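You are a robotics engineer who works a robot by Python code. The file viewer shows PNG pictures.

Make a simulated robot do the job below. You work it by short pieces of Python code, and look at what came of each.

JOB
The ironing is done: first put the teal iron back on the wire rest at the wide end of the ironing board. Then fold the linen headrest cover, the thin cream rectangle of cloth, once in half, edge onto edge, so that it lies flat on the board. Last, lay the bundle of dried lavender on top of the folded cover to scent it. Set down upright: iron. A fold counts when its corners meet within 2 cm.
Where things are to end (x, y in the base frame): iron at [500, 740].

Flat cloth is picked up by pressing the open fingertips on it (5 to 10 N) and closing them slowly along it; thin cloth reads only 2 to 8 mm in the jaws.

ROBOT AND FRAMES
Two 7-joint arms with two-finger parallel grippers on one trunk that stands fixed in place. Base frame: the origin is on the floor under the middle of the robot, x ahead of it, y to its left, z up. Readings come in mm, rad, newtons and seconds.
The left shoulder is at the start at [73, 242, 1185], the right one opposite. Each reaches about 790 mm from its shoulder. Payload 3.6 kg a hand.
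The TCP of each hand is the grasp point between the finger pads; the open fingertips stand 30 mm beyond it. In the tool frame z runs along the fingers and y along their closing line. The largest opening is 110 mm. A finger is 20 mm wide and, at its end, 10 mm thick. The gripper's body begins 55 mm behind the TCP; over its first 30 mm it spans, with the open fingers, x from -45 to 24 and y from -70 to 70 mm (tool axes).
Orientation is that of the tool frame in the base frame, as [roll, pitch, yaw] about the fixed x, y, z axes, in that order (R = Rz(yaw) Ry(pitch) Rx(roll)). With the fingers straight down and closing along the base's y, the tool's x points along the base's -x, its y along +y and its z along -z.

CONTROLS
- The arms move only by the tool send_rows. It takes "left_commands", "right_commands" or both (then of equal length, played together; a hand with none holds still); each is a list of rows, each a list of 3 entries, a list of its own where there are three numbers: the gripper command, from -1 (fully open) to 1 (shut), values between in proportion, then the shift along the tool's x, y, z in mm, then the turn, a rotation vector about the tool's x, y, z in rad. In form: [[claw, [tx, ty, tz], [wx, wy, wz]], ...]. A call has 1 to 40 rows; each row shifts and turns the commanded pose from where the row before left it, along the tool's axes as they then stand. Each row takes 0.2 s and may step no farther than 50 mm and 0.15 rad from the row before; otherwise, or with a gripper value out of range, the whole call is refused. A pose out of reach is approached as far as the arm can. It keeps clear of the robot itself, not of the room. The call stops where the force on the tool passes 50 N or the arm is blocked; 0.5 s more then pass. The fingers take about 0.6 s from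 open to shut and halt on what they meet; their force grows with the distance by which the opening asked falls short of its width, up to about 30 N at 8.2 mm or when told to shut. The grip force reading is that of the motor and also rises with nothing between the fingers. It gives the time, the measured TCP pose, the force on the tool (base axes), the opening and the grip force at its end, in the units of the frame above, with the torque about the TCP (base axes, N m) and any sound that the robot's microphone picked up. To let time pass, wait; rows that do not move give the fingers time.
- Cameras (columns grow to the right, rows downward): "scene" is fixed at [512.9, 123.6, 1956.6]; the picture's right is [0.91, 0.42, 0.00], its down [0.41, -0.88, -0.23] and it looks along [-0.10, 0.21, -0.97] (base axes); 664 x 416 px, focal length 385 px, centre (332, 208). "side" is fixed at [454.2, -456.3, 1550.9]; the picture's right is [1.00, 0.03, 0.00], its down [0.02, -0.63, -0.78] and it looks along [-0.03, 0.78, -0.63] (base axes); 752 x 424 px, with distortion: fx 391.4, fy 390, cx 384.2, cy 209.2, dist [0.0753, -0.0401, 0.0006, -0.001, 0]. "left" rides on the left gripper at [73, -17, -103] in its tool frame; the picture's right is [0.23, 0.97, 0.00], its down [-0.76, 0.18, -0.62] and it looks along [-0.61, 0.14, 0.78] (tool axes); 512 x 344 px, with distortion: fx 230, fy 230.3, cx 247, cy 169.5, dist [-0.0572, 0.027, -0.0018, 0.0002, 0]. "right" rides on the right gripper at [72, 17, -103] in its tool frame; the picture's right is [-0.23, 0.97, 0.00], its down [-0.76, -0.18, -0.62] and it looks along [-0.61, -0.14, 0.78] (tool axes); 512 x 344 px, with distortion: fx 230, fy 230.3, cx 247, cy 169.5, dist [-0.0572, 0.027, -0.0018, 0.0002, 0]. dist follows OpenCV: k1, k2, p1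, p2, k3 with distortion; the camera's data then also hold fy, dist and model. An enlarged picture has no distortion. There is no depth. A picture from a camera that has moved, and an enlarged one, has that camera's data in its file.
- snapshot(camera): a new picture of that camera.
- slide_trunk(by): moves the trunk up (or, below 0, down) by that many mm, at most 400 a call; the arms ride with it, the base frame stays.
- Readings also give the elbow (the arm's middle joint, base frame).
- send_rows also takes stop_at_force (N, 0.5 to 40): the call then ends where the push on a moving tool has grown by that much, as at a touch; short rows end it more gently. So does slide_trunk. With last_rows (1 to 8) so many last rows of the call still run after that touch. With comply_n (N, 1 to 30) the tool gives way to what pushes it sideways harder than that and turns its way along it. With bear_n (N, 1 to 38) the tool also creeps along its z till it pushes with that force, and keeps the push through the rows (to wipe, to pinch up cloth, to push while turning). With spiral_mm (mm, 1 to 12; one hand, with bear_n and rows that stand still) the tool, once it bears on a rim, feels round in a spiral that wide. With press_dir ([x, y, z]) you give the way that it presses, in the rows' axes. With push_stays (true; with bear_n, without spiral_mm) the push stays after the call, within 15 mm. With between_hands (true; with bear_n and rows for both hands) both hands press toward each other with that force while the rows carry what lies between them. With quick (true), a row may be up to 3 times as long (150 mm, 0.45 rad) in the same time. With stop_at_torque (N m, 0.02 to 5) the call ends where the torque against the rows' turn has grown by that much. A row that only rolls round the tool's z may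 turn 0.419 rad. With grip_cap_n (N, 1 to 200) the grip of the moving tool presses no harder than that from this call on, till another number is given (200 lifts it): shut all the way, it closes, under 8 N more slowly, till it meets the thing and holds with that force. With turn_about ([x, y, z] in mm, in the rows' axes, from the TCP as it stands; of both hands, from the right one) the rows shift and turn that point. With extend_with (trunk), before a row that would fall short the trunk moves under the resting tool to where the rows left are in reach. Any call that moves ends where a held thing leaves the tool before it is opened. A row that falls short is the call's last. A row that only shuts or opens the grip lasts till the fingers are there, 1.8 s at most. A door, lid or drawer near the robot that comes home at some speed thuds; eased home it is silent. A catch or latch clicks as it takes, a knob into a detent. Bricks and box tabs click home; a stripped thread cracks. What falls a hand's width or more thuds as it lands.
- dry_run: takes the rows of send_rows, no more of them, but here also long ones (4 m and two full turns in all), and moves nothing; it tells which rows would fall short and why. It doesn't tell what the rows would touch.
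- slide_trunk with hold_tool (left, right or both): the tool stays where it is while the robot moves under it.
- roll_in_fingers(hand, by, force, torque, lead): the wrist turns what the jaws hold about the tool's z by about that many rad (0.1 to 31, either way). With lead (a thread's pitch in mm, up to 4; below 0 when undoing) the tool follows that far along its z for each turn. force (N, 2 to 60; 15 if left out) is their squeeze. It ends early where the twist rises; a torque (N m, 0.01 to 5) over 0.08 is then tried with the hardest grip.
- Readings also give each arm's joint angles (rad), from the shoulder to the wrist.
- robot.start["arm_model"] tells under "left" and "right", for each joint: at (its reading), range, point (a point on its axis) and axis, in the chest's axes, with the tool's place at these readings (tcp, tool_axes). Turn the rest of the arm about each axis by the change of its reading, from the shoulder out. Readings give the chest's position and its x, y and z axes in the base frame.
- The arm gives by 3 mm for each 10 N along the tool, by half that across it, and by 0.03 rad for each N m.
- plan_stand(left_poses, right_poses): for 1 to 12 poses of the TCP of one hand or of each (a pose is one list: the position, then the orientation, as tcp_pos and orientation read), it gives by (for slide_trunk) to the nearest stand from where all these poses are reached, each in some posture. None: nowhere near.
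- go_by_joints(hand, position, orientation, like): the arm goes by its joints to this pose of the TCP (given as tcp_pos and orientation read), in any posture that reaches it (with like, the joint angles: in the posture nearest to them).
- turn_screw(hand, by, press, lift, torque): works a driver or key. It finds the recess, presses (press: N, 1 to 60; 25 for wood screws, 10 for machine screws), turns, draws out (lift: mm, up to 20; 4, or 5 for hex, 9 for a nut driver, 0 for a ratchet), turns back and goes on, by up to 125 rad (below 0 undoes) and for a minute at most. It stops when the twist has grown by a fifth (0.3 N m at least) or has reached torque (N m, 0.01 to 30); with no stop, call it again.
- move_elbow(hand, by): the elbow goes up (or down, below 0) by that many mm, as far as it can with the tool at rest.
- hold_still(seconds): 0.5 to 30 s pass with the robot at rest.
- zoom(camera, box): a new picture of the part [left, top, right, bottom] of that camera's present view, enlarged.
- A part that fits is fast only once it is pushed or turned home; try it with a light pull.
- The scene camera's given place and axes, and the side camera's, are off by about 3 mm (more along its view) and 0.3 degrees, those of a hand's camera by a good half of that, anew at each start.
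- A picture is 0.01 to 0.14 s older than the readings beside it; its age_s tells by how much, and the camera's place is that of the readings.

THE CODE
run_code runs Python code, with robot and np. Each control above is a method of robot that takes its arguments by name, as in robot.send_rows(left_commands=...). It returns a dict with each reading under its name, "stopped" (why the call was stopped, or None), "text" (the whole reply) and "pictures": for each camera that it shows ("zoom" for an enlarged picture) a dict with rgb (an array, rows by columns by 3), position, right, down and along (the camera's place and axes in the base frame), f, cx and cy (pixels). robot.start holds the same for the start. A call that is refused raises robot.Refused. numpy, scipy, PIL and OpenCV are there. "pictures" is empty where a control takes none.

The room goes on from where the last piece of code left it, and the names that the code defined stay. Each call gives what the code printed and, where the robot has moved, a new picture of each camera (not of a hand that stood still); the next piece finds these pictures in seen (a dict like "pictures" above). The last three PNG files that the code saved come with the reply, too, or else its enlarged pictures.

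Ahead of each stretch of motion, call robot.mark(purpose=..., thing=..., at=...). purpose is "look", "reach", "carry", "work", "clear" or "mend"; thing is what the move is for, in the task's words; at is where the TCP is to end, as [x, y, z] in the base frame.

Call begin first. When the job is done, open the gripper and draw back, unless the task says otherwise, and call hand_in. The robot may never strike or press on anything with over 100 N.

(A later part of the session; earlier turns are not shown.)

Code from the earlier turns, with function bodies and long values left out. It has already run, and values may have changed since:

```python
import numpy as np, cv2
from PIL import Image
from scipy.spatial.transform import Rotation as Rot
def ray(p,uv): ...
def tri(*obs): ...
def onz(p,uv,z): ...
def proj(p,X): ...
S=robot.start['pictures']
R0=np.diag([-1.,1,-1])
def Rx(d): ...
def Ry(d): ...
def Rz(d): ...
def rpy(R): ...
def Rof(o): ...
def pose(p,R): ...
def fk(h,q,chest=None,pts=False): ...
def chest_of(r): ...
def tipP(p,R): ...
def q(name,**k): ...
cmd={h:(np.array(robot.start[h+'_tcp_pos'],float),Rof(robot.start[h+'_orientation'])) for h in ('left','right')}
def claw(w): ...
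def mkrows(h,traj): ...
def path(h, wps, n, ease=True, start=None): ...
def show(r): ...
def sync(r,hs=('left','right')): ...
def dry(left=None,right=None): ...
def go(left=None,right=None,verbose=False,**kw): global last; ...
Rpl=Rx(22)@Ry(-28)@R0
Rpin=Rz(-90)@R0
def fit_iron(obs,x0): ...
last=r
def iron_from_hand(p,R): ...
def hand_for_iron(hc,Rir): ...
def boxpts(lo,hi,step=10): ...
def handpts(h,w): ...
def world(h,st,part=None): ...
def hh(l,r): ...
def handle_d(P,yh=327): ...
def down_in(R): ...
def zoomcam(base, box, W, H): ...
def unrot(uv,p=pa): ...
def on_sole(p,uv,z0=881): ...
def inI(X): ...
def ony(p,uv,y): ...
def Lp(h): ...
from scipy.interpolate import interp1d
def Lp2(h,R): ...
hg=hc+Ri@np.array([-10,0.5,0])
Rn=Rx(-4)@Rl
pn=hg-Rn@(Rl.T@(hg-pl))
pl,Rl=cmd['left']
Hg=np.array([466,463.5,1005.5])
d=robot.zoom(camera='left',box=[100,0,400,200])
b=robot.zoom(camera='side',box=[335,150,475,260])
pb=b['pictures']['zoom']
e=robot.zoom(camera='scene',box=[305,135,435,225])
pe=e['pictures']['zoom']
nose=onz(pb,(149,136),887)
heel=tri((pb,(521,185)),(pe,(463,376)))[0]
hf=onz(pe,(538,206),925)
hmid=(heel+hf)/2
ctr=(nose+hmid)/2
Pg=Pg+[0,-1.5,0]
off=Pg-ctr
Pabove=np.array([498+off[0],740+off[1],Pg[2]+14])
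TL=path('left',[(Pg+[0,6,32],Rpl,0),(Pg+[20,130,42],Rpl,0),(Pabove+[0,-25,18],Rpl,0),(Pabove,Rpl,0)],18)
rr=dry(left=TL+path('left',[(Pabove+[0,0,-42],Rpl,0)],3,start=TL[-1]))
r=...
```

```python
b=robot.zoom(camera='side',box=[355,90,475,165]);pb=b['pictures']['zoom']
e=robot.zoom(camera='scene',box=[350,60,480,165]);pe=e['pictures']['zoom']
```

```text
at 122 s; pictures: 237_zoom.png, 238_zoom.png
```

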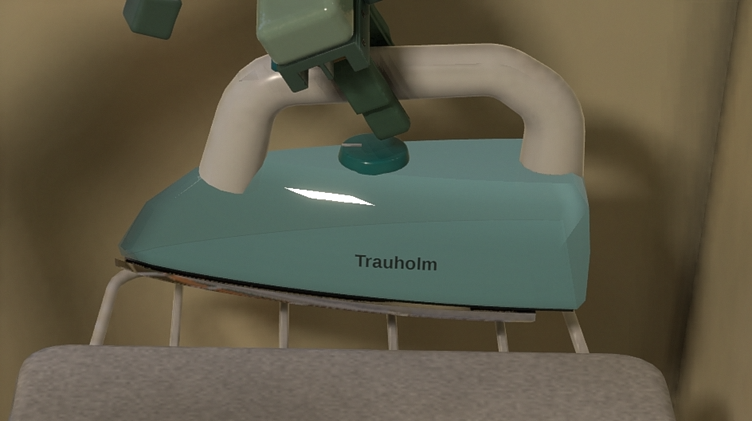

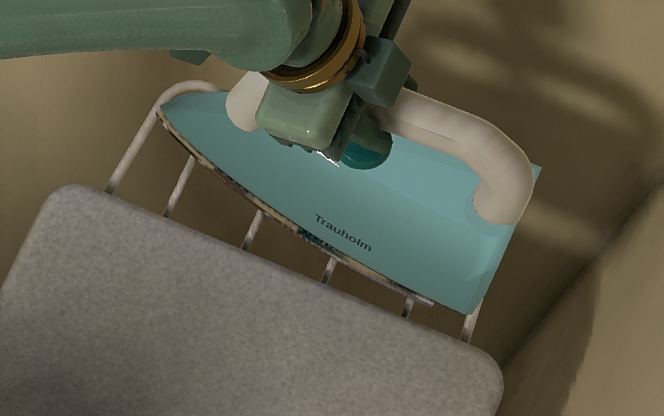

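```python
heel=tri((pb,(581,309)),(pe,(470,315)))[0];nose=tri((pb,(116,260)),(pe,(157,111)))[0];print(heel,nose,onz(pe,(541,166),938))
print('near side',[onz(pe,uv,900) for uv in [(330,252),(380,280),(432,303)]],'board end',[onz(pe,uv,872) for uv in [(165,216),(325,283),(465,342)]])
pl,Rl=cmd['left']
dy=float(np.clip(687-heel[1],-3,5));print(dy)
r=go(left=path('left',[(pl+[0,dy,-14],Rl,0),(pl+[0,dy,-42],Rl,0)],12,ease=False),stop_at_force=10)
```

```text
[637.  684.5 901.8] [359.3 745.9 895.6] [639.1 797.4 938. ]
near side [array([524. , 689.4, 900. ]), array([566.4, 683.8, 900. ]), array([608.4, 682.7, 900. ])] board end [array([396.6, 679.3, 872. ]), array([530.4, 678.8, 872. ]), array([645.1, 678.1, 872. ])]
2.4533209178463267
stopped: stopped in row 11 (left hand): the force on the tool changed by as much as was asked; the commanded pose now lies on the row's line, as far along as the tool got t 125.2
left [513.6, 737.0, 990.5] [2.721, 0.442, 2.951] F [-1.4, -0.5, -10.8] T [0.0, 0.03, 0.02] open 29.4 grip 30.0 elbow [170.2, 550.5, 1113.4] q [-0.679, 1.693, 1.045, 1.11, 1.794, -1.323, -0.054]
right [458.0, 188.2, 917.6] [-3.139, -0.995, 1.567] F [0.4, 0.5, 1.3] T [0.03, 0.02, -0.01] open 2.3 grip 30.2 elbow [408.6, -257.6, 1000.8] q [1.538, 0.145, -1.454, 1.676, -1.955, 0.787, -0.314]
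chest [90.5, 1.2, 1088.2] [[0.9685, -0.0003, -0.2488], [0.0, 1.0, -0.0013], [0.2488, 0.0013, 0.9685]] [-203.0, 560.0]
at 125 s; pictures: scene, left, side
```

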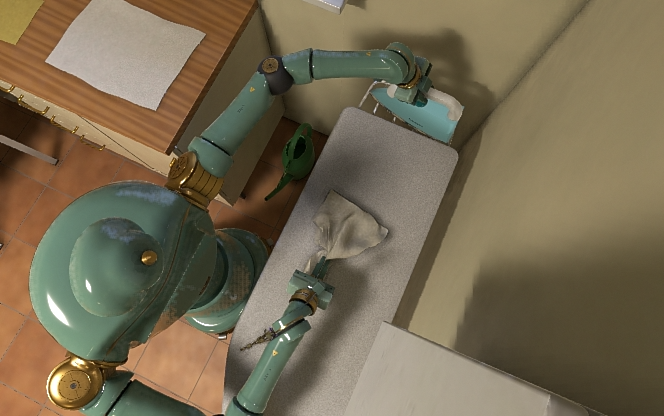

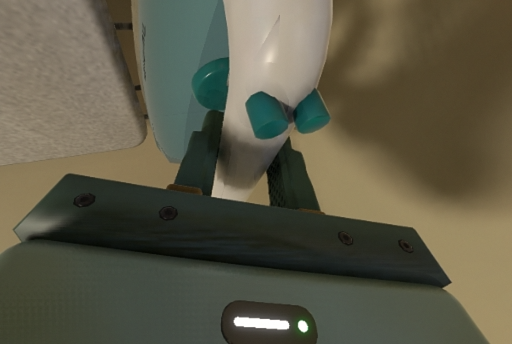

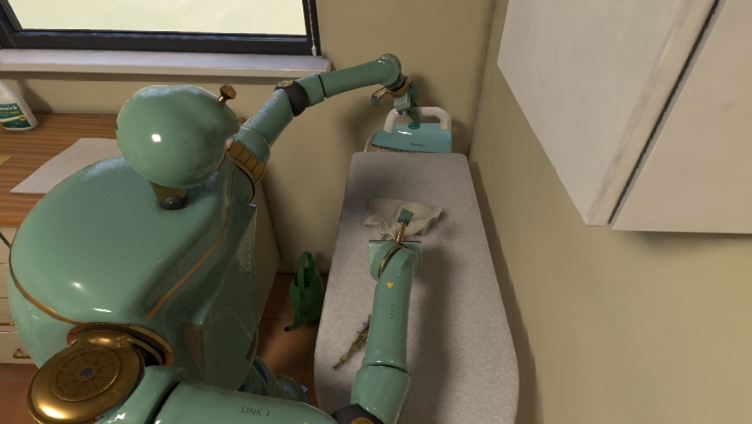

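```python
pl,Rl=cmd['left']
r=go(left=[(pl+[0,0,-1.5],Rl,0),(pl+[0,0,-2.5],Rl,0)])
if r['left_ft_force'][2]>-8:
    pl,Rl=cmd['left']
    Rw=Rx(5)@Ry(-15)@R0
    TL=[(pl,Rl,56)]
    TL+=path('left',[(pl-48*Rl[:,2],Rl,58),(np.array([478,670,1075.]),Rx(15)@Ry(-24)@R0,58),(np.array([450,520,1075.]),Rw,58)],14,start=TL[-1])
    dry(left=TL)
    robot.mark(purpose='clear',thing='teal iron',at=[450.,520.,1075.])
    r=go(left=TL)
```

```text
stopped: None t 125.8
left [513.5, 736.5, 990.4] [2.72, 0.444, 2.949] F [1.3, 0.7, -5.1] T [0.09, 0.12, 0.03] open 29.4 grip 30.4 elbow [165.9, 546.8, 1110.5] q [-0.679, 1.689, 1.044, 1.114, 1.792, -1.319, -0.054]
right [458.0, 188.1, 917.7] [-3.137, -0.997, 1.569] F [0.6, -0.1, 1.5] T [0.02, -0.04, 0.01] open 2.3 grip 29.7 elbow [408.6, -257.6, 1000.8] q [1.538, 0.143, -1.454, 1.676, -1.953, 0.787, -0.316]
chest [90.3, 0.8, 1088.5] [[0.9686, -0.0003, -0.2485], [0.0, 1.0, -0.0009], [0.2485, 0.0009, 0.9686]] [-203.0, 560.0]
every row is in reach
stopped: None t 130.5
left [446.8, 521.8, 1076.3] [3.048, 0.27, 3.119] F [-0.4, -0.4, -0.6] T [-0.01, 0.04, -0.01] open 57.4 grip 0.0 elbow [144.7, 550.5, 1117.3] q [-0.298, 1.646, 1.061, 1.766, 2.417, -2.29, 1.058]
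right [458.3, 186.5, 918.4] [-3.14, -0.999, 1.57] F [0.8, 0.1, 1.7] T [-0.02, 0.01, 0.0] open 2.3 grip 29.9 elbow [408.6, -257.6, 1000.8] q [1.538, 0.143, -1.454, 1.676, -1.953, 0.787, -0.316]
chest [90.0, 1.1, 1090.2] [[0.9687, -0.0001, -0.2481], [0.0, 1.0, -0.0004], [0.2481, 0.0004, 0.9687]] [-203.0, 560.0]
at 130 s; pictures: scene, left, side
```

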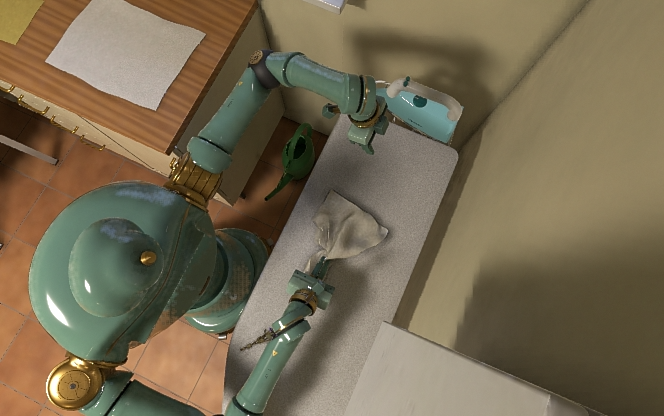

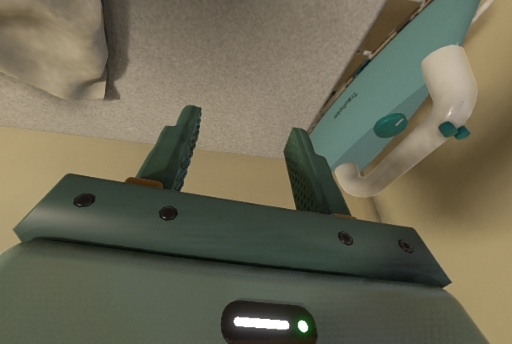

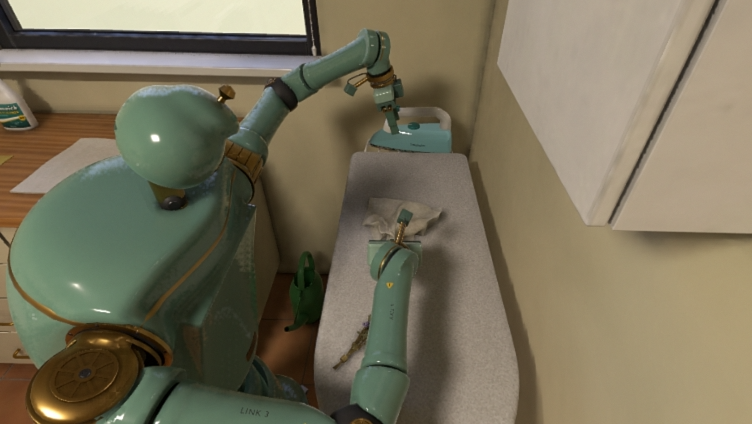

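```python
e=robot.zoom(camera='scene',box=[350,60,480,165]);pe=e['pictures']['zoom']
a=robot.zoom(camera='scene',box=[285,180,405,290]);pa=a['pictures']['zoom']
c=robot.zoom(camera='right',box=[130,0,390,220]);pc=c['pictures']['zoom']
```

```text
at 130 s; pictures: 245_zoom.png, 246_zoom.png, 247_zoom.png
```

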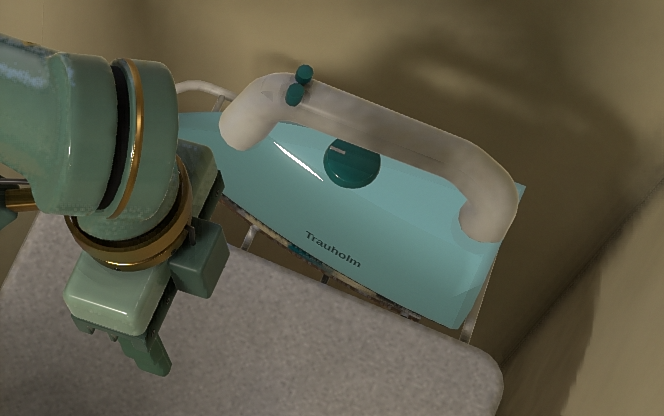

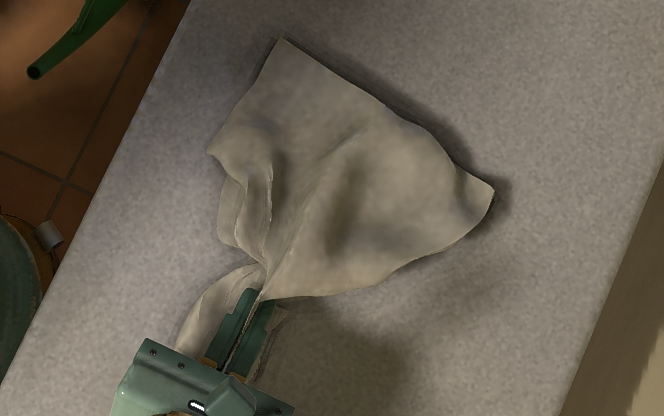

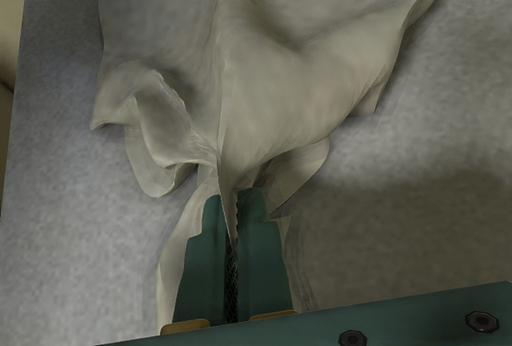

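```python
print('iron heel',onz(pe,(457,329),871),onz(pe,(525,186),906),'buttons',onz(pe,(294,89),1006),onz(pe,(304,72),1006))
print('D',onz(pa,(281,38),884),'C',onz(pa,(494,190),900))
sync(last,('right',))
pr,Rr=cmd['right']
Rh=Rx(48)@Rpin
TR=path('right',[(pr+[2,25,70],Rr,0),(np.array([470,250,1100.]),Rx(52)@Rpin,0),(np.array([470,255,1205.]),Rh,0)],16)
rr=dry(right=TR)
robot.mark(purpose='mend',thing='linen headrest cover (lift it to shake out the crumples)',at=[470.,255.,1205.])
if 'every row' in rr['text']: r=go(right=TR)
```

```text
iron heel [636. 686. 871.] [637.8 797.8 906. ] buttons [ 454.5  736.5 1006. ] [ 455.9  751.6 1006. ]
D [383.1 403.7 884. ] C [576.1 359.1 900. ]
every row is in reach
stopped: None t 134.1
left [447.0, 521.9, 1076.2] [3.05, 0.269, 3.119] F [-0.5, 0.2, 0.5] T [0.01, 0.03, -0.03] open 57.4 grip 0.1 elbow [144.7, 550.5, 1117.3] q [-0.298, 1.646, 1.061, 1.765, 2.419, -2.288, 1.056]
right [468.6, 256.0, 1204.6] [3.138, -0.842, 1.575] F [-0.5, -0.5, -0.5] T [0.03, 0.01, 0.05] open 2.3 grip 30.0 elbow [372.7, -130.6, 1210.2] q [2.22, -0.276, -1.199, 0.93, -1.588, 1.391, -0.649]
chest [90.1, 1.1, 1090.2] [[0.9687, -0.0001, -0.2482], [0.0, 1.0, -0.0004], [0.2482, 0.0004, 0.9687]] [-203.0, 560.0]
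at 134 s; pictures: scene, right, side
```

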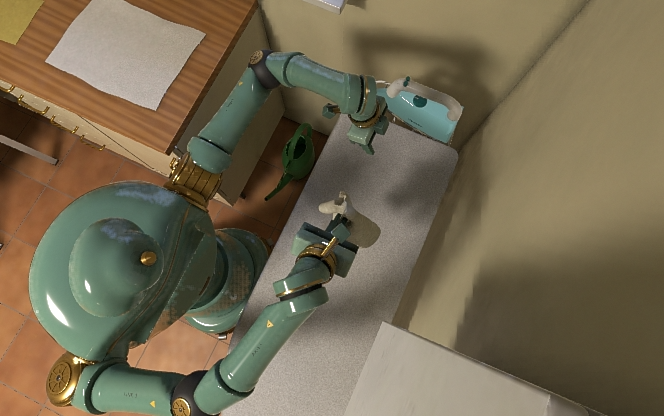

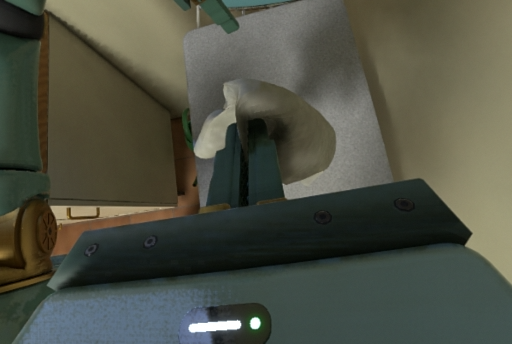

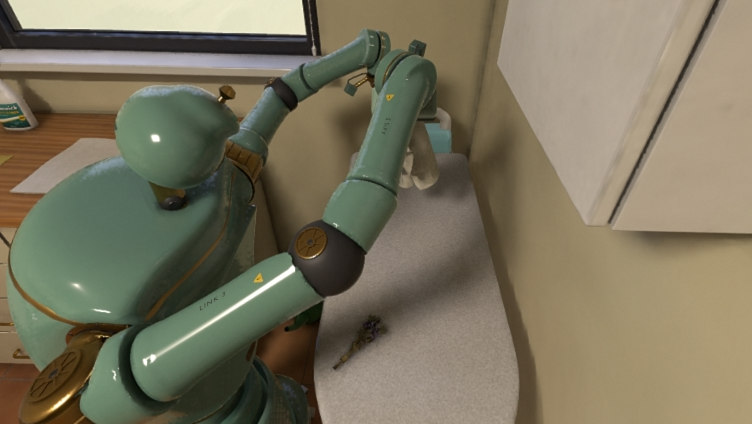

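```python
a=robot.zoom(camera='side',box=[380,105,470,205])
b=robot.zoom(camera='scene',box=[305,180,395,260])
c=robot.zoom(camera='left',box=[0,0,200,200])
```

```text
at 136 s; pictures: 251_zoom.png, 252_zoom.png, 253_zoom.png
```

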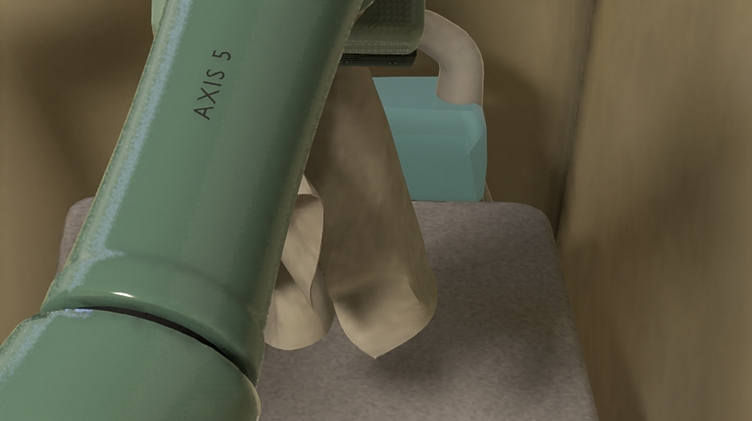

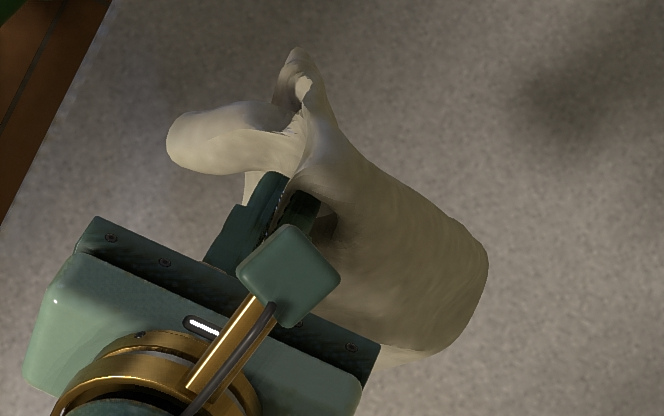

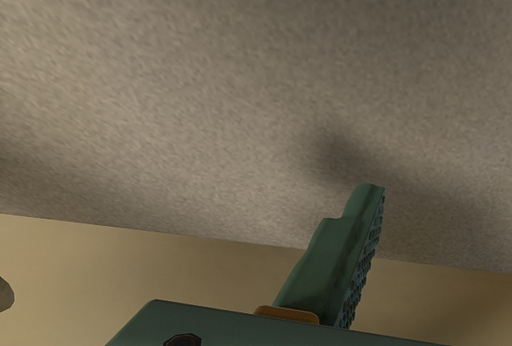

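```python
def RL_h(az,tilt):  # left hand, camera below; fingers toward azimuth az (0 = -y, positive toward +x)
    return Rz(az)@Rx(-tilt)@Rz(-90)@R0
Rl1=RL_h(35,80)
print(Rl1.round(2)*100)
TL=path('left',[(np.array([420,490,1065.]),RL_h(25,40)@Rot.from_euler('z',-40,degrees=True).as_matrix(),60),(np.array([385,425,1045.]),Rl1,60)],18)
print(max(np.linalg.norm(x[2]) for x in mkrows('left',TL)),min(hh(l,(cmd['right'][0],cmd['right'][1],3)) for l in TL),min(world('left',l)[:,2].min() for l in TL))
rr=dry(left=TL)
```

```text
[[-10.  82.  56.]
 [ 14.  57. -81.]
 [-98.  -0. -17.]]
0.12935504128507225 161.71522603292337 963.3630979324714
every row is in reach
at 136 s; pictures: scene, side
```

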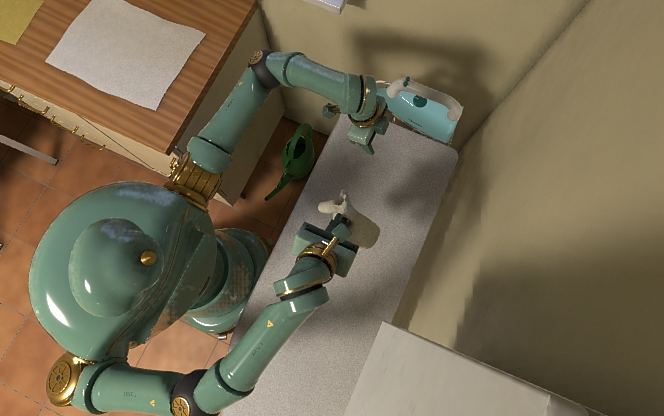

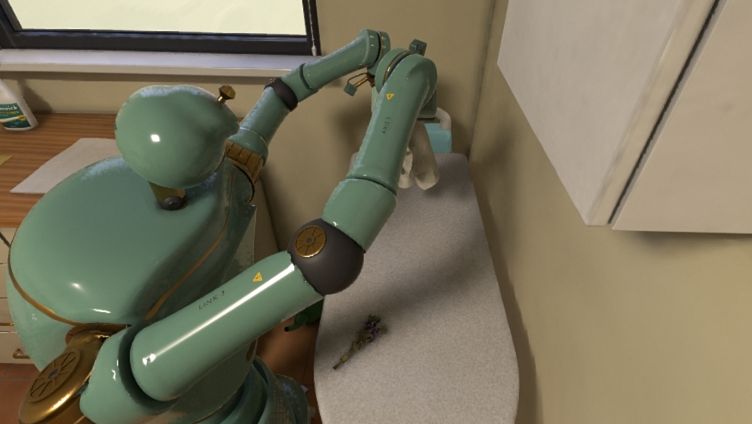

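```python
print('counter edge',[onz(S['scene'],uv,900) for uv in [(256,5),(175,132)]])
robot.mark(purpose='reach',thing='corner of the linen headrest cover',at=[385.,425.,1045.])
r=go(left=TL)
```

```text
counter edge [array([-95.3, 862.5, 900. ]), array([-110.9,  369. ,  900. ])]
stopped: None t 139.9
left [386.0, 426.4, 1044.1] [3.102, 1.396, 2.149] F [-0.9, 0.3, -0.4] T [0.03, -0.04, 0.0] open 59.3 grip 0.1 elbow [95.9, 475.3, 876.0] q [0.113, 0.766, 0.988, 1.99, 2.747, -1.904, -0.108]
right [469.2, 256.3, 1206.7] [-3.136, -0.838, 1.566] F [0.5, -0.2, -0.3] T [0.01, 0.0, 0.03] open 2.3 grip 30.1 elbow [373.3, -128.7, 1207.9] q [2.227, -0.281, -1.197, 0.915, -1.583, 1.403, -0.656]
chest [88.9, 0.6, 1089.9] [[0.9685, -0.0001, -0.2492], [0.0, 1.0, -0.0003], [0.2492, 0.0003, 0.9685]] [-203.0, 560.0]
at 140 s; pictures: scene, left, side
```

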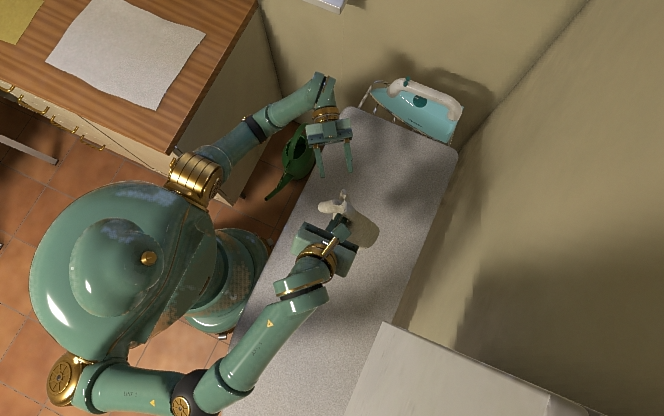

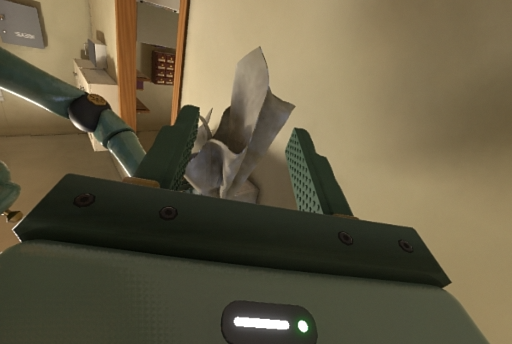

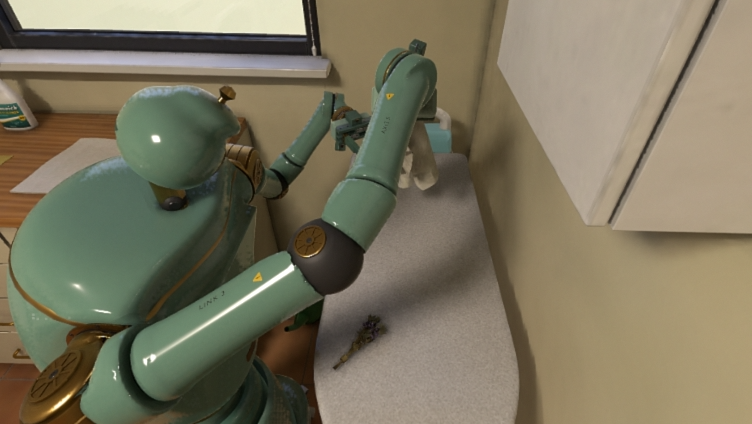

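```python
a=robot.zoom(camera='left',box=[160,35,320,205]);pa=a['pictures']['zoom']
a2=robot.zoom(camera='left',box=[205,38,305,138]);pa2=a2['pictures']['zoom']
b=robot.zoom(camera='scene',box=[305,180,395,260]);pb=b['pictures']['zoom']
def big(p,name,rot=0,s=2):
    im=np.rot90(p['rgb'],rot);Image.fromarray(im).resize((im.shape[1]*s,im.shape[0]*s),Image.LANCZOS).save(name)
big(pa,'w1.png',2);big(pa2,'w2.png',2);big(pb,'w3.png',0,1)
```

```text
at 140 s; pictures: w1.png, w2.png, w3.png
```

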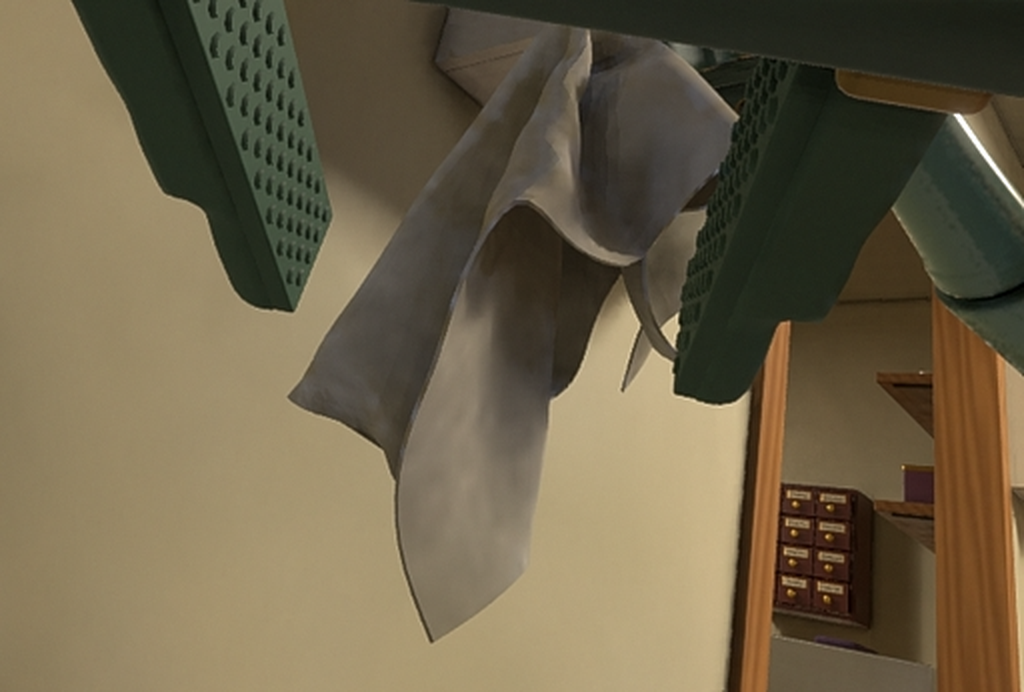

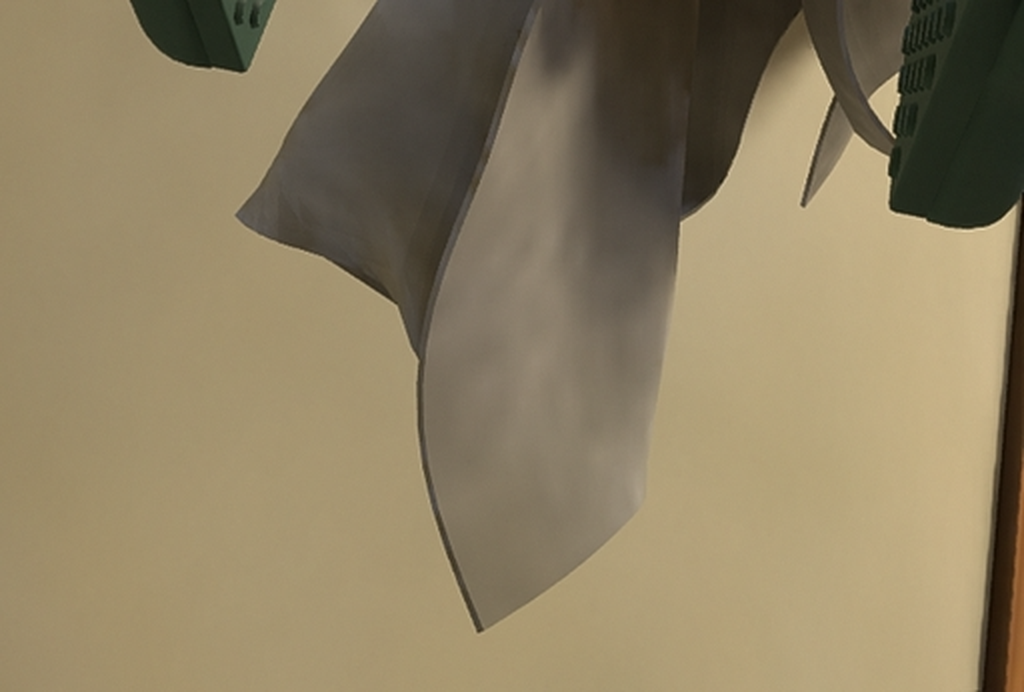

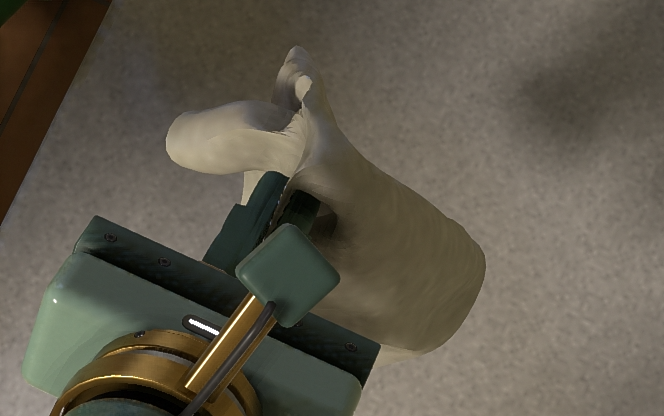

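```python
def un180(uv,s=2,W=512,H=346): return (W-1-uv[0]/s+0.25,H-1-uv[1]/s+0.25)
sd=robot.zoom(camera='side',box=[380,105,470,205]);ps=sd['pictures']['zoom']
for name,p_,uv in [('D',pa2,(479,631)),('edge1',pa2,(422,450)),('edge2',pa2,(450,240)),('top',pa,(520,205)),('right',pa2,(643,497)),('C',pa2,(237,214)),('small',pa2,(803,206))]:
    o,d_=ray(p_,un180(uv))
    print(name)
    for t in (200,230,260,290,320,350,380):
        X=o+t*d_;print('   ',t,X,'scene',proj(pb,X).round(0),'side',proj(ps,X).round(0))
```

```text
D
    200 [434.7 356.8 987.1] scene [290. 119.] side [218. 313.]
    230 [454.2 334.  986.7] scene [307. 175.] side [250. 337.]
    260 [473.6 311.1 986.3] scene [324. 232.] side [283. 361.]
    290 [493.  288.3 985.9] scene [341. 290.] side [318. 386.]
    320 [512.4 265.4 985.5] scene [359. 349.] side [353. 412.]
    350 [531.9 242.6 985.1] scene [376. 409.] side [391. 439.]
    380 [551.3 219.7 984.8] scene [394. 469.] side [429. 468.]
edge1
    200 [ 442.6  364.6 1003.8] scene [313. 103.] side [232. 283.]
    230 [ 463.3  342.9 1005.9] scene [333. 158.] side [266. 301.]
    260 [ 483.9  321.2 1008. ] scene [354. 214.] side [302. 320.]
    290 [ 504.5  299.5 1010.2] scene [375. 271.] side [339. 340.]
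    320 [ 525.1  277.8 1012.3] scene [397. 329.] side [378. 360.]
    350 [ 545.7  256.2 1014.4] scene [419. 388.] side [419. 382.]
    380 [ 566.3  234.5 1016.5] scene [442. 449.] side [461. 404.]
edge2
    200 [ 442.5  368.8 1027.3] scene [318.  83.] side [232. 245.]
    230 [ 463.1  347.7 1033. ] scene [340. 136.] side [267. 257.]
    260 [ 483.7  326.7 1038.6] scene [362. 191.] side [304. 270.]
    290 [ 504.3  305.6 1044.3] scene [385. 247.] side [342. 283.]
    320 [ 524.9  284.5 1050. ] scene [409. 304.] side [382. 297.]
    350 [ 545.6  263.5 1055.6] scene [433. 363.] side [424. 311.]
    380 [ 566.2  242.4 1061.3] scene [458. 424.] side [468. 326.]
top
    200 [ 424.2  371.3 1072.2] scene [287.  36.] side [201. 176.]
    230 [ 442.   350.6 1084.6] scene [305.  84.] side [232. 176.]
    260 [ 459.8  329.9 1097. ] scene [324. 134.] side [264. 176.]
    290 [ 477.7  309.2 1109.3] scene [343. 187.] side [298. 176.]
    320 [ 495.5  288.5 1121.7] scene [363. 241.] side [334. 176.]
    350 [ 513.4  267.8 1134.1] scene [384. 298.] side [372. 175.]
    380 [ 531.2  247.1 1146.5] scene [406. 357.] side [412. 175.]
right
    200 [ 422.3  347.8 1004.5] scene [261. 116.] side [197. 297.]
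    230 [ 439.9  323.6 1006.8] scene [273. 173.] side [226. 318.]
    260 [ 457.5  299.3 1009. ] scene [286. 232.] side [256. 340.]
    290 [ 475.   275.1 1011.2] scene [298. 291.] side [287. 363.]
    320 [ 492.6  250.9 1013.5] scene [311. 352.] side [320. 387.]
    350 [ 510.2  226.7 1015.7] scene [325. 414.] side [355. 412.]
    380 [ 527.7  202.5 1018. ] scene [338. 477.] side [391. 439.]
C
    200 [ 460.2  387.6 1023.9] scene [367.  65.] side [262. 234.]
    230 [ 483.5  369.4 1029.1] scene [396. 115.] side [302. 244.]
    260 [ 506.7  351.1 1034.2] scene [427. 166.] side [343. 254.]
    290 [ 530.   332.9 1039.4] scene [458. 219.] side [386. 264.]
    320 [ 553.3  314.6 1044.5] scene [490. 272.] side [430. 275.]
    350 [ 576.5  296.4 1049.7] scene [523. 327.] side [476. 287.]
    380 [ 599.8  278.2 1054.8] scene [557. 384.] side [524. 299.]
small
    200 [ 408.2  345.4 1040.2] scene [232.  90.] side [172. 247.]
    230 [ 423.7  320.8 1047.8] scene [240. 145.] side [197. 260.]
    260 [ 439.1  296.3 1055.4] scene [249. 202.] side [224. 273.]
    290 [ 454.6  271.7 1062.9] scene [257. 261.] side [252. 288.]
    320 [ 470.   247.1 1070.5] scene [266. 322.] side [281. 303.]
    350 [ 485.5  222.5 1078.1] scene [275. 384.] side [313. 318.]
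    380 [ 500.9  198.  1085.7] scene [285. 449.] side [346. 335.]
at 140 s; pictures: 261_zoom.png
```

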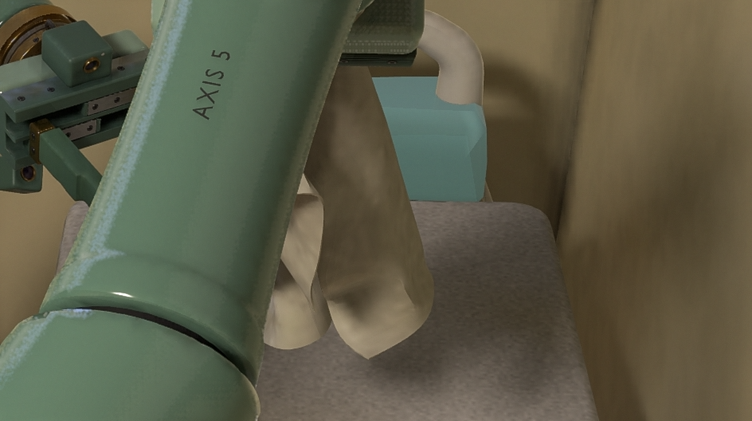

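```python
pa2_old,pa_old=pa2,pa
Rl2=RL_h(12,80)
TL=path('left',[(np.array([432,425,1025.]),Rl2,56)],7)
rr=dry(left=TL+path('left',[(np.array([448,345,1008.]),Rl2,56)],4,start=TL[-1]))
robot.mark(purpose='reach',thing='corner of the linen headrest cover',at=[448.,350.,1008.])
if 'every row' in rr['text']: r=go(left=TL)
a2=robot.zoom(camera='left',box=[170,30,330,190]);pa2=a2['pictures']['zoom']
big(pa2,'w2.png',2)
```

```text
left hand would fall short: row 4, 5, 6, 7 (row 4: joint 5 at its end (1 is at the shoulder); short by 8.0 mm and 0.087 rad; another posture of the arm reaches the last pose; with extend_with the robot looks for a place from which the rows are in reach)
at 140 s; pictures: scene, side, w2.png
```

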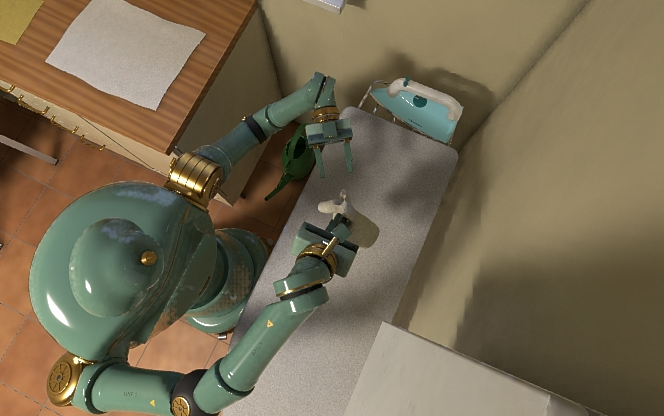

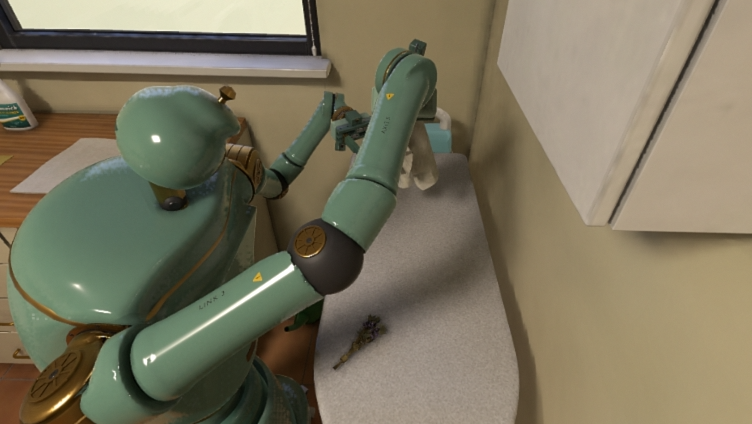

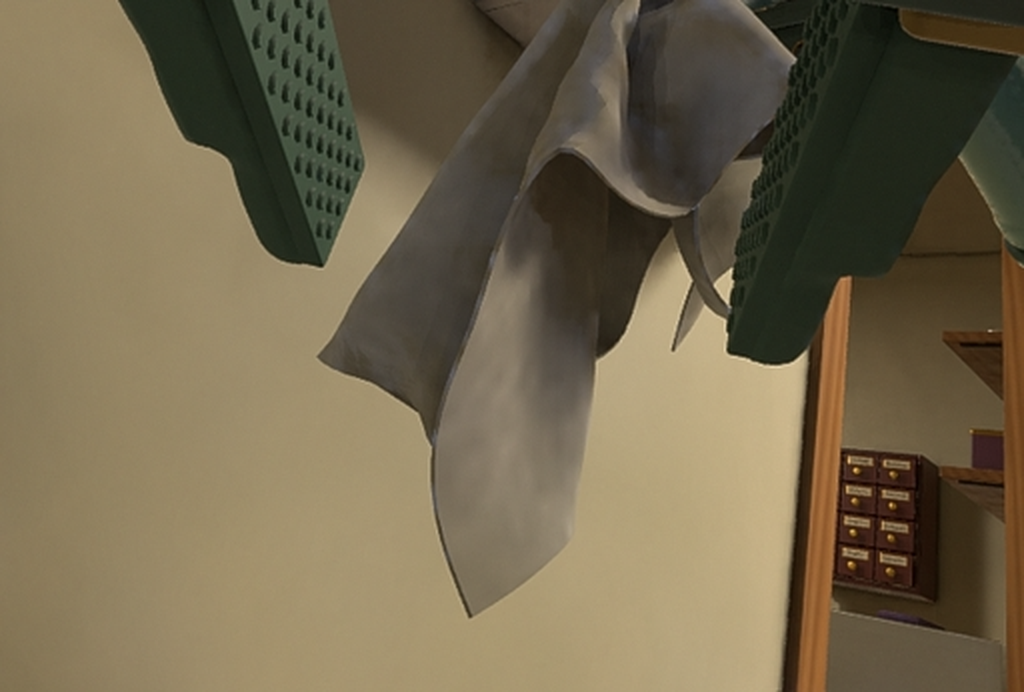

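```python
pv1=pa2
Rl2=RL_h(36,82)
TL=path('left',[(np.array([400,414,1010.]),Rl2,50)],5)
rr=dry(left=TL+path('left',[(np.array([450,348,1003.]),Rl2,56)],4,start=TL[-1]))
if 'every row' in rr['text']: r=go(left=TL)
a2=robot.zoom(camera='left',box=[170,50,330,210]);pv2=a2['pictures']['zoom']
big(pv2,'w2.png',2)
```

```text
every row is in reach
stopped: None t 141.5
left [401.3, 416.7, 1008.6] [3.108, 1.421, 2.168] F [-0.2, -0.4, -0.5] T [0.0, -0.01, -0.02] open 50.2 grip 0.1 elbow [99.2, 452.5, 851.0] q [0.134, 0.661, 0.916, 1.993, 2.656, -1.888, -0.185]
right [469.3, 256.2, 1206.6] [-3.135, -0.84, 1.565] F [0.6, 0.5, -0.7] T [-0.05, -0.02, 0.01] open 2.3 grip 30.4 elbow [373.3, -128.7, 1207.9] q [2.227, -0.281, -1.197, 0.915, -1.583, 1.403, -0.658]
chest [88.9, 0.6, 1089.9] [[0.9685, -0.0001, -0.2491], [0.0, 1.0, -0.0003], [0.2491, 0.0003, 0.9685]] [-203.0, 560.0]
at 142 s; pictures: scene, left, side, w2.png
```

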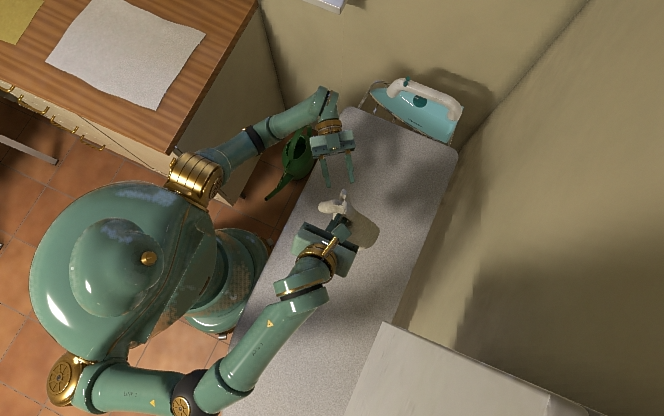

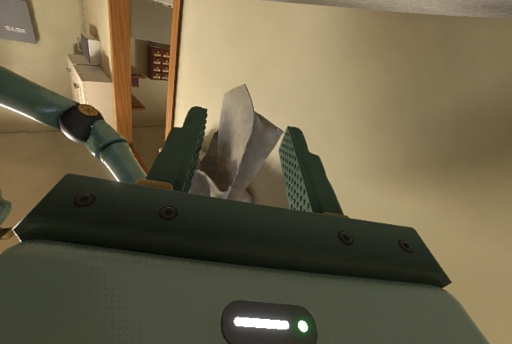

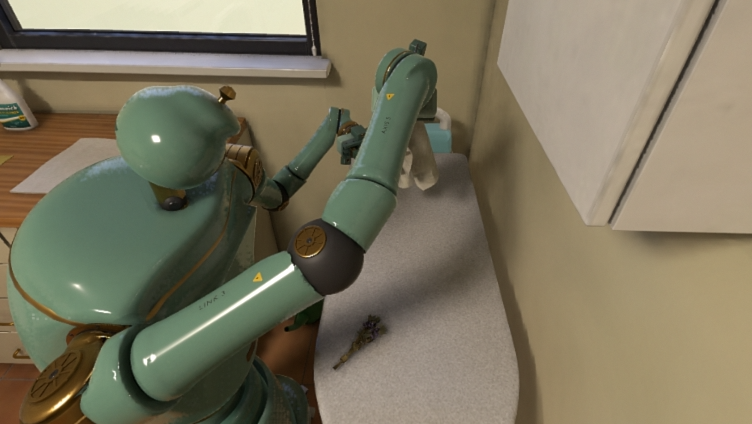

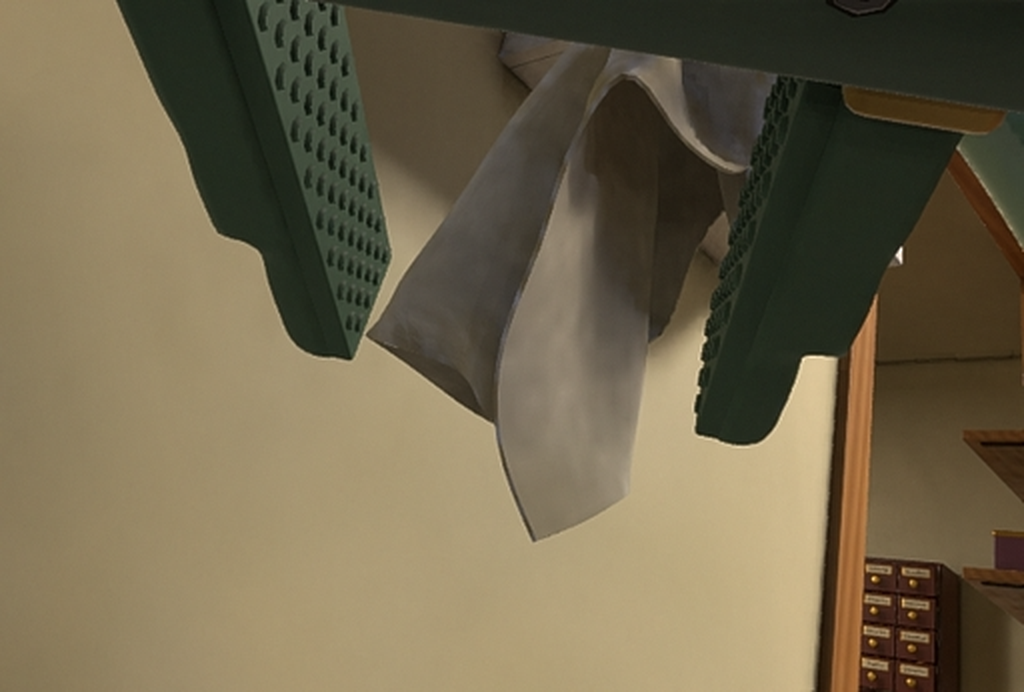

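```python
D=tri((pv1,un180((470,616))),(pv2,un180((534,541))));print('D',D)
print('right',tri((pv1,un180((571,538))),(pv2,un180((627,495)))))
print('top',tri((pv1,un180((567,151))),(pv2,un180((626,77)))))
print('C',tri((pv1,un180((319,356))),(pv2,un180((368,334)))))
# edge above D: match by epipolar crossing
e1=np.array([(470,616),(452,570),(438,520),(432,470),(437,425),(452,385),(470,335),(487,275),(503,225)],float)
e2=np.array([(534,541),(517,500),(503,455),(496,405),(500,355),(513,310),(533,260),(553,200),(570,150)],float)
f2=interp1d(np.arange(len(e2)),e2,axis=0)
for uv in e1[1:6]:
    best=min(((tri((pv1,un180(uv)),(pv2,un180(f2(s))))) for s in np.linspace(0,8,161)),key=lambda x:x[1].sum() if 150<np.linalg.norm(x[0]-pv2['position'])<280 else 99)
    print(uv,best)
```

```text
D (array([459.4, 329.1, 986.8]), array([1., 1.]))
right (array([ 467.3,  287.3, 1009. ]), array([0.9, 0.9]))
top (array([ 431.2,  364.4, 1077.3]), array([1.4, 1.4]))
C (array([ 544. ,  322.5, 1042.4]), array([0.9, 0.9]))
[452. 570.] (array([469.9, 325. , 994.7]), array([0.1, 0.1]))
[438. 520.] (array([ 474.6,  328.3, 1004. ]), array([0.1, 0.1]))
[432. 470.] (array([ 480. ,  328.7, 1014.5]), array([0., 0.]))
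[437. 425.] (array([ 494.7,  315.7, 1027.5]), array([0., 0.]))
[452. 385.] (array([ 412.4,  399.7, 1017.2]), array([0.7, 0.7]))
at 142 s; pictures: none, as the robot has not moved
```

```python
Pd=tipP([461,324,1005],Rl2)
r=go(left=path('left',[(Pd,Rl2,42)],7))
a2=robot.zoom(camera='left',box=[170,50,330,210]);pv3=a2['pictures']['zoom']
big(pv3,'w2.png',2)
```

```text
stopped: None t 143.9
left [444.7, 349.8, 1007.7] [3.082, 1.427, 2.147] F [-0.5, 0.4, 0.0] T [0.01, 0.01, -0.03] open 42.2 grip 0.0 elbow [141.0, 425.1, 830.7] q [0.281, 0.567, 0.702, 2.117, 2.388, -1.752, -0.138]
right [469.4, 256.2, 1206.5] [-3.133, -0.84, 1.565] F [-0.2, -1.0, -0.6] T [-0.02, 0.0, 0.01] open 2.3 grip 29.5 elbow [373.3, -128.7, 1207.9] q [2.224, -0.281, -1.199, 0.916, -1.583, 1.401, -0.656]
chest [89.3, 1.3, 1091.0] [[0.9687, -0.0001, -0.2482], [0.0, 1.0, -0.0003], [0.2482, 0.0003, 0.9687]] [-203.0, 560.0]
at 144 s; pictures: scene, left, side, w2.png
```

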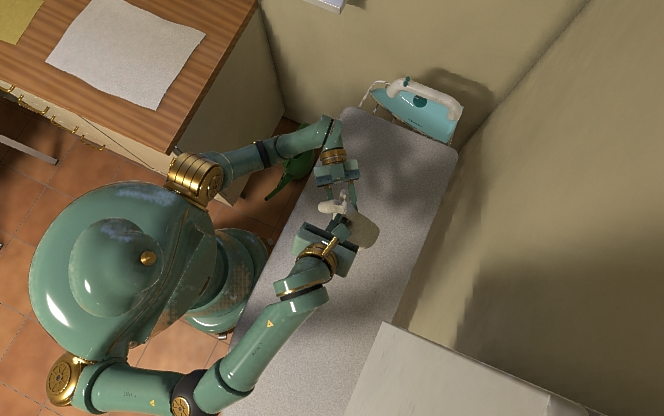

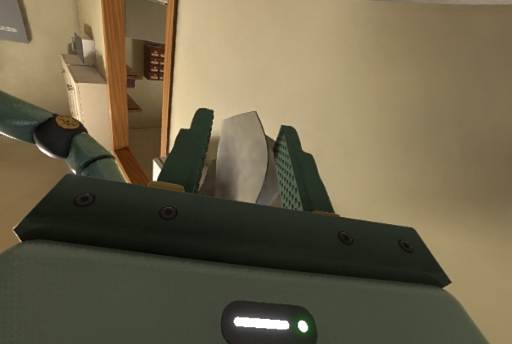

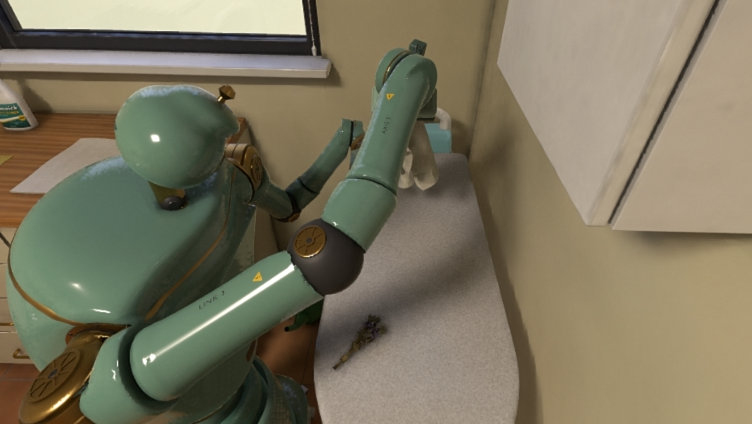

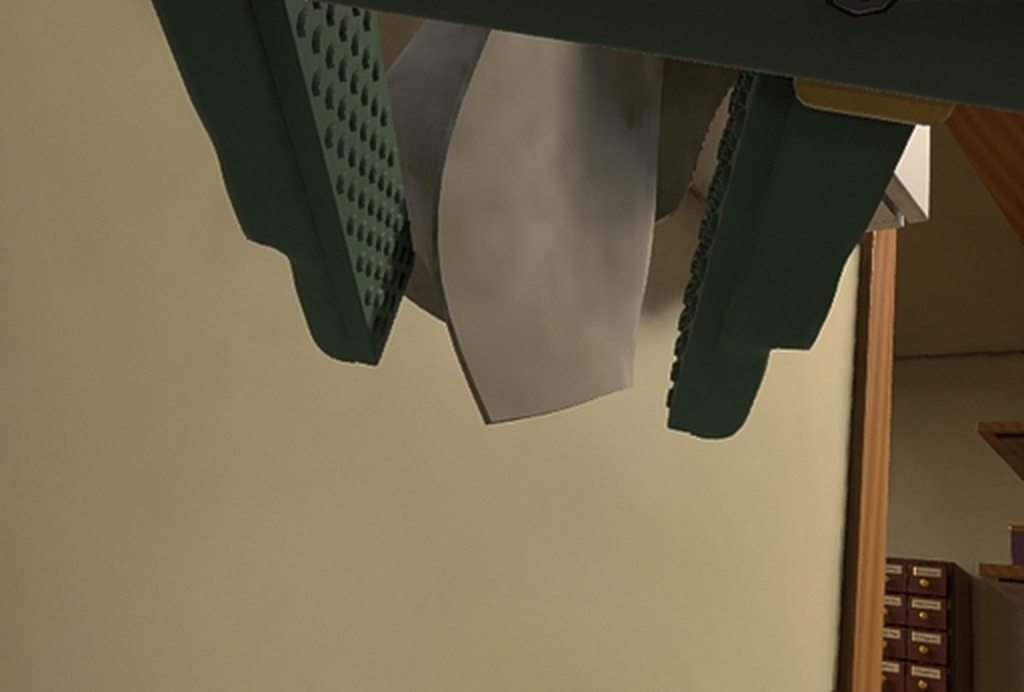

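```python
D=tri((pv1,un180((470,616))),(pv2,un180((534,541))),(pv3,un180((488,424))));print('D',D)
pl,Rl=np.array(last['left_tcp_pos']),Rof(last['left_orientation'])
Dt=Rl.T@(D[0]-pl);print('D in tool',Dt)
e3=np.array([(488,424),(465,370),(447,310),(438,240),(442,170),(460,110),(488,32)],float);f3=interp1d(np.arange(len(e3)),e3,axis=0)
for uv in e1[1:6]:
    best=min(((tri((pv1,un180(uv)),(pv3,un180(f3(s))))) for s in np.linspace(0,6,241)),key=lambda x:x[1].sum() if 170<np.linalg.norm(x[0]-pv1['position'])<280 else 99)
    print(uv,best,Rl.T@(best[0]-pl))
```

```text
D (array([460.8, 328.5, 986.6]), array([1.6, 0.5, 1.5]))
D in tool [17.   0.2 29.4]
[452. 570.] (array([478.8, 314.9, 994.9]), array([0., 0.])) [ 5.8  6.6 49.7]
[438. 520.] (array([424.7, 381.5, 999.8]), array([0., 0.])) [ 13.2   2.7 -35.9]
[432. 470.] (array([ 443.8,  366.1, 1009.3]), array([0., 0.])) [  0.4   8.9 -13.7]
[437. 425.] (array([ 452.1,  359.2, 1019. ]), array([0., 0.])) [-10.6  11.7  -4.8]
[452. 385.] (array([ 448.2,  361.9, 1026.5]), array([0., 0.])) [-17.5  10.1 -10.3]
at 144 s; pictures: none, as the robot has not moved
```

```python
pl,Rl=cmd['left']
Pd=pl+9*Rl[:,2]+1.5*Rl[:,1]
r=go(left=[(pl+5*Rl[:,2],Rl,38),(Pd,Rl,28),(Pd,Rl,0),(Pd,Rl,0)])
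a2=robot.zoom(camera='left',box=[170,50,330,210]);pv4=a2['pictures']['zoom']
big(pv4,'w2.png',2)
```

```text
stopped: None t 145.3
left [449.8, 344.3, 1006.6] [3.095, 1.425, 2.16] F [-0.2, 0.7, -0.7] T [0.05, -0.01, 0.0] open 1.5 grip 29.8 elbow [141.5, 424.3, 832.9] q [0.298, 0.564, 0.672, 2.117, 2.36, -1.737, -0.138]
right [469.4, 256.2, 1206.5] [-3.133, -0.84, 1.565] F [0.4, 0.3, 0.5] T [-0.02, 0.0, 0.05] open 2.3 grip 29.6 elbow [373.3, -128.7, 1207.9] q [2.224, -0.281, -1.199, 0.916, -1.583, 1.401, -0.656]
chest [89.3, 1.3, 1091.0] [[0.9687, -0.0001, -0.2482], [0.0, 1.0, -0.0003], [0.2482, 0.0003, 0.9687]] [-203.0, 560.0]
at 146 s; pictures: scene, left, side, w2.png
```

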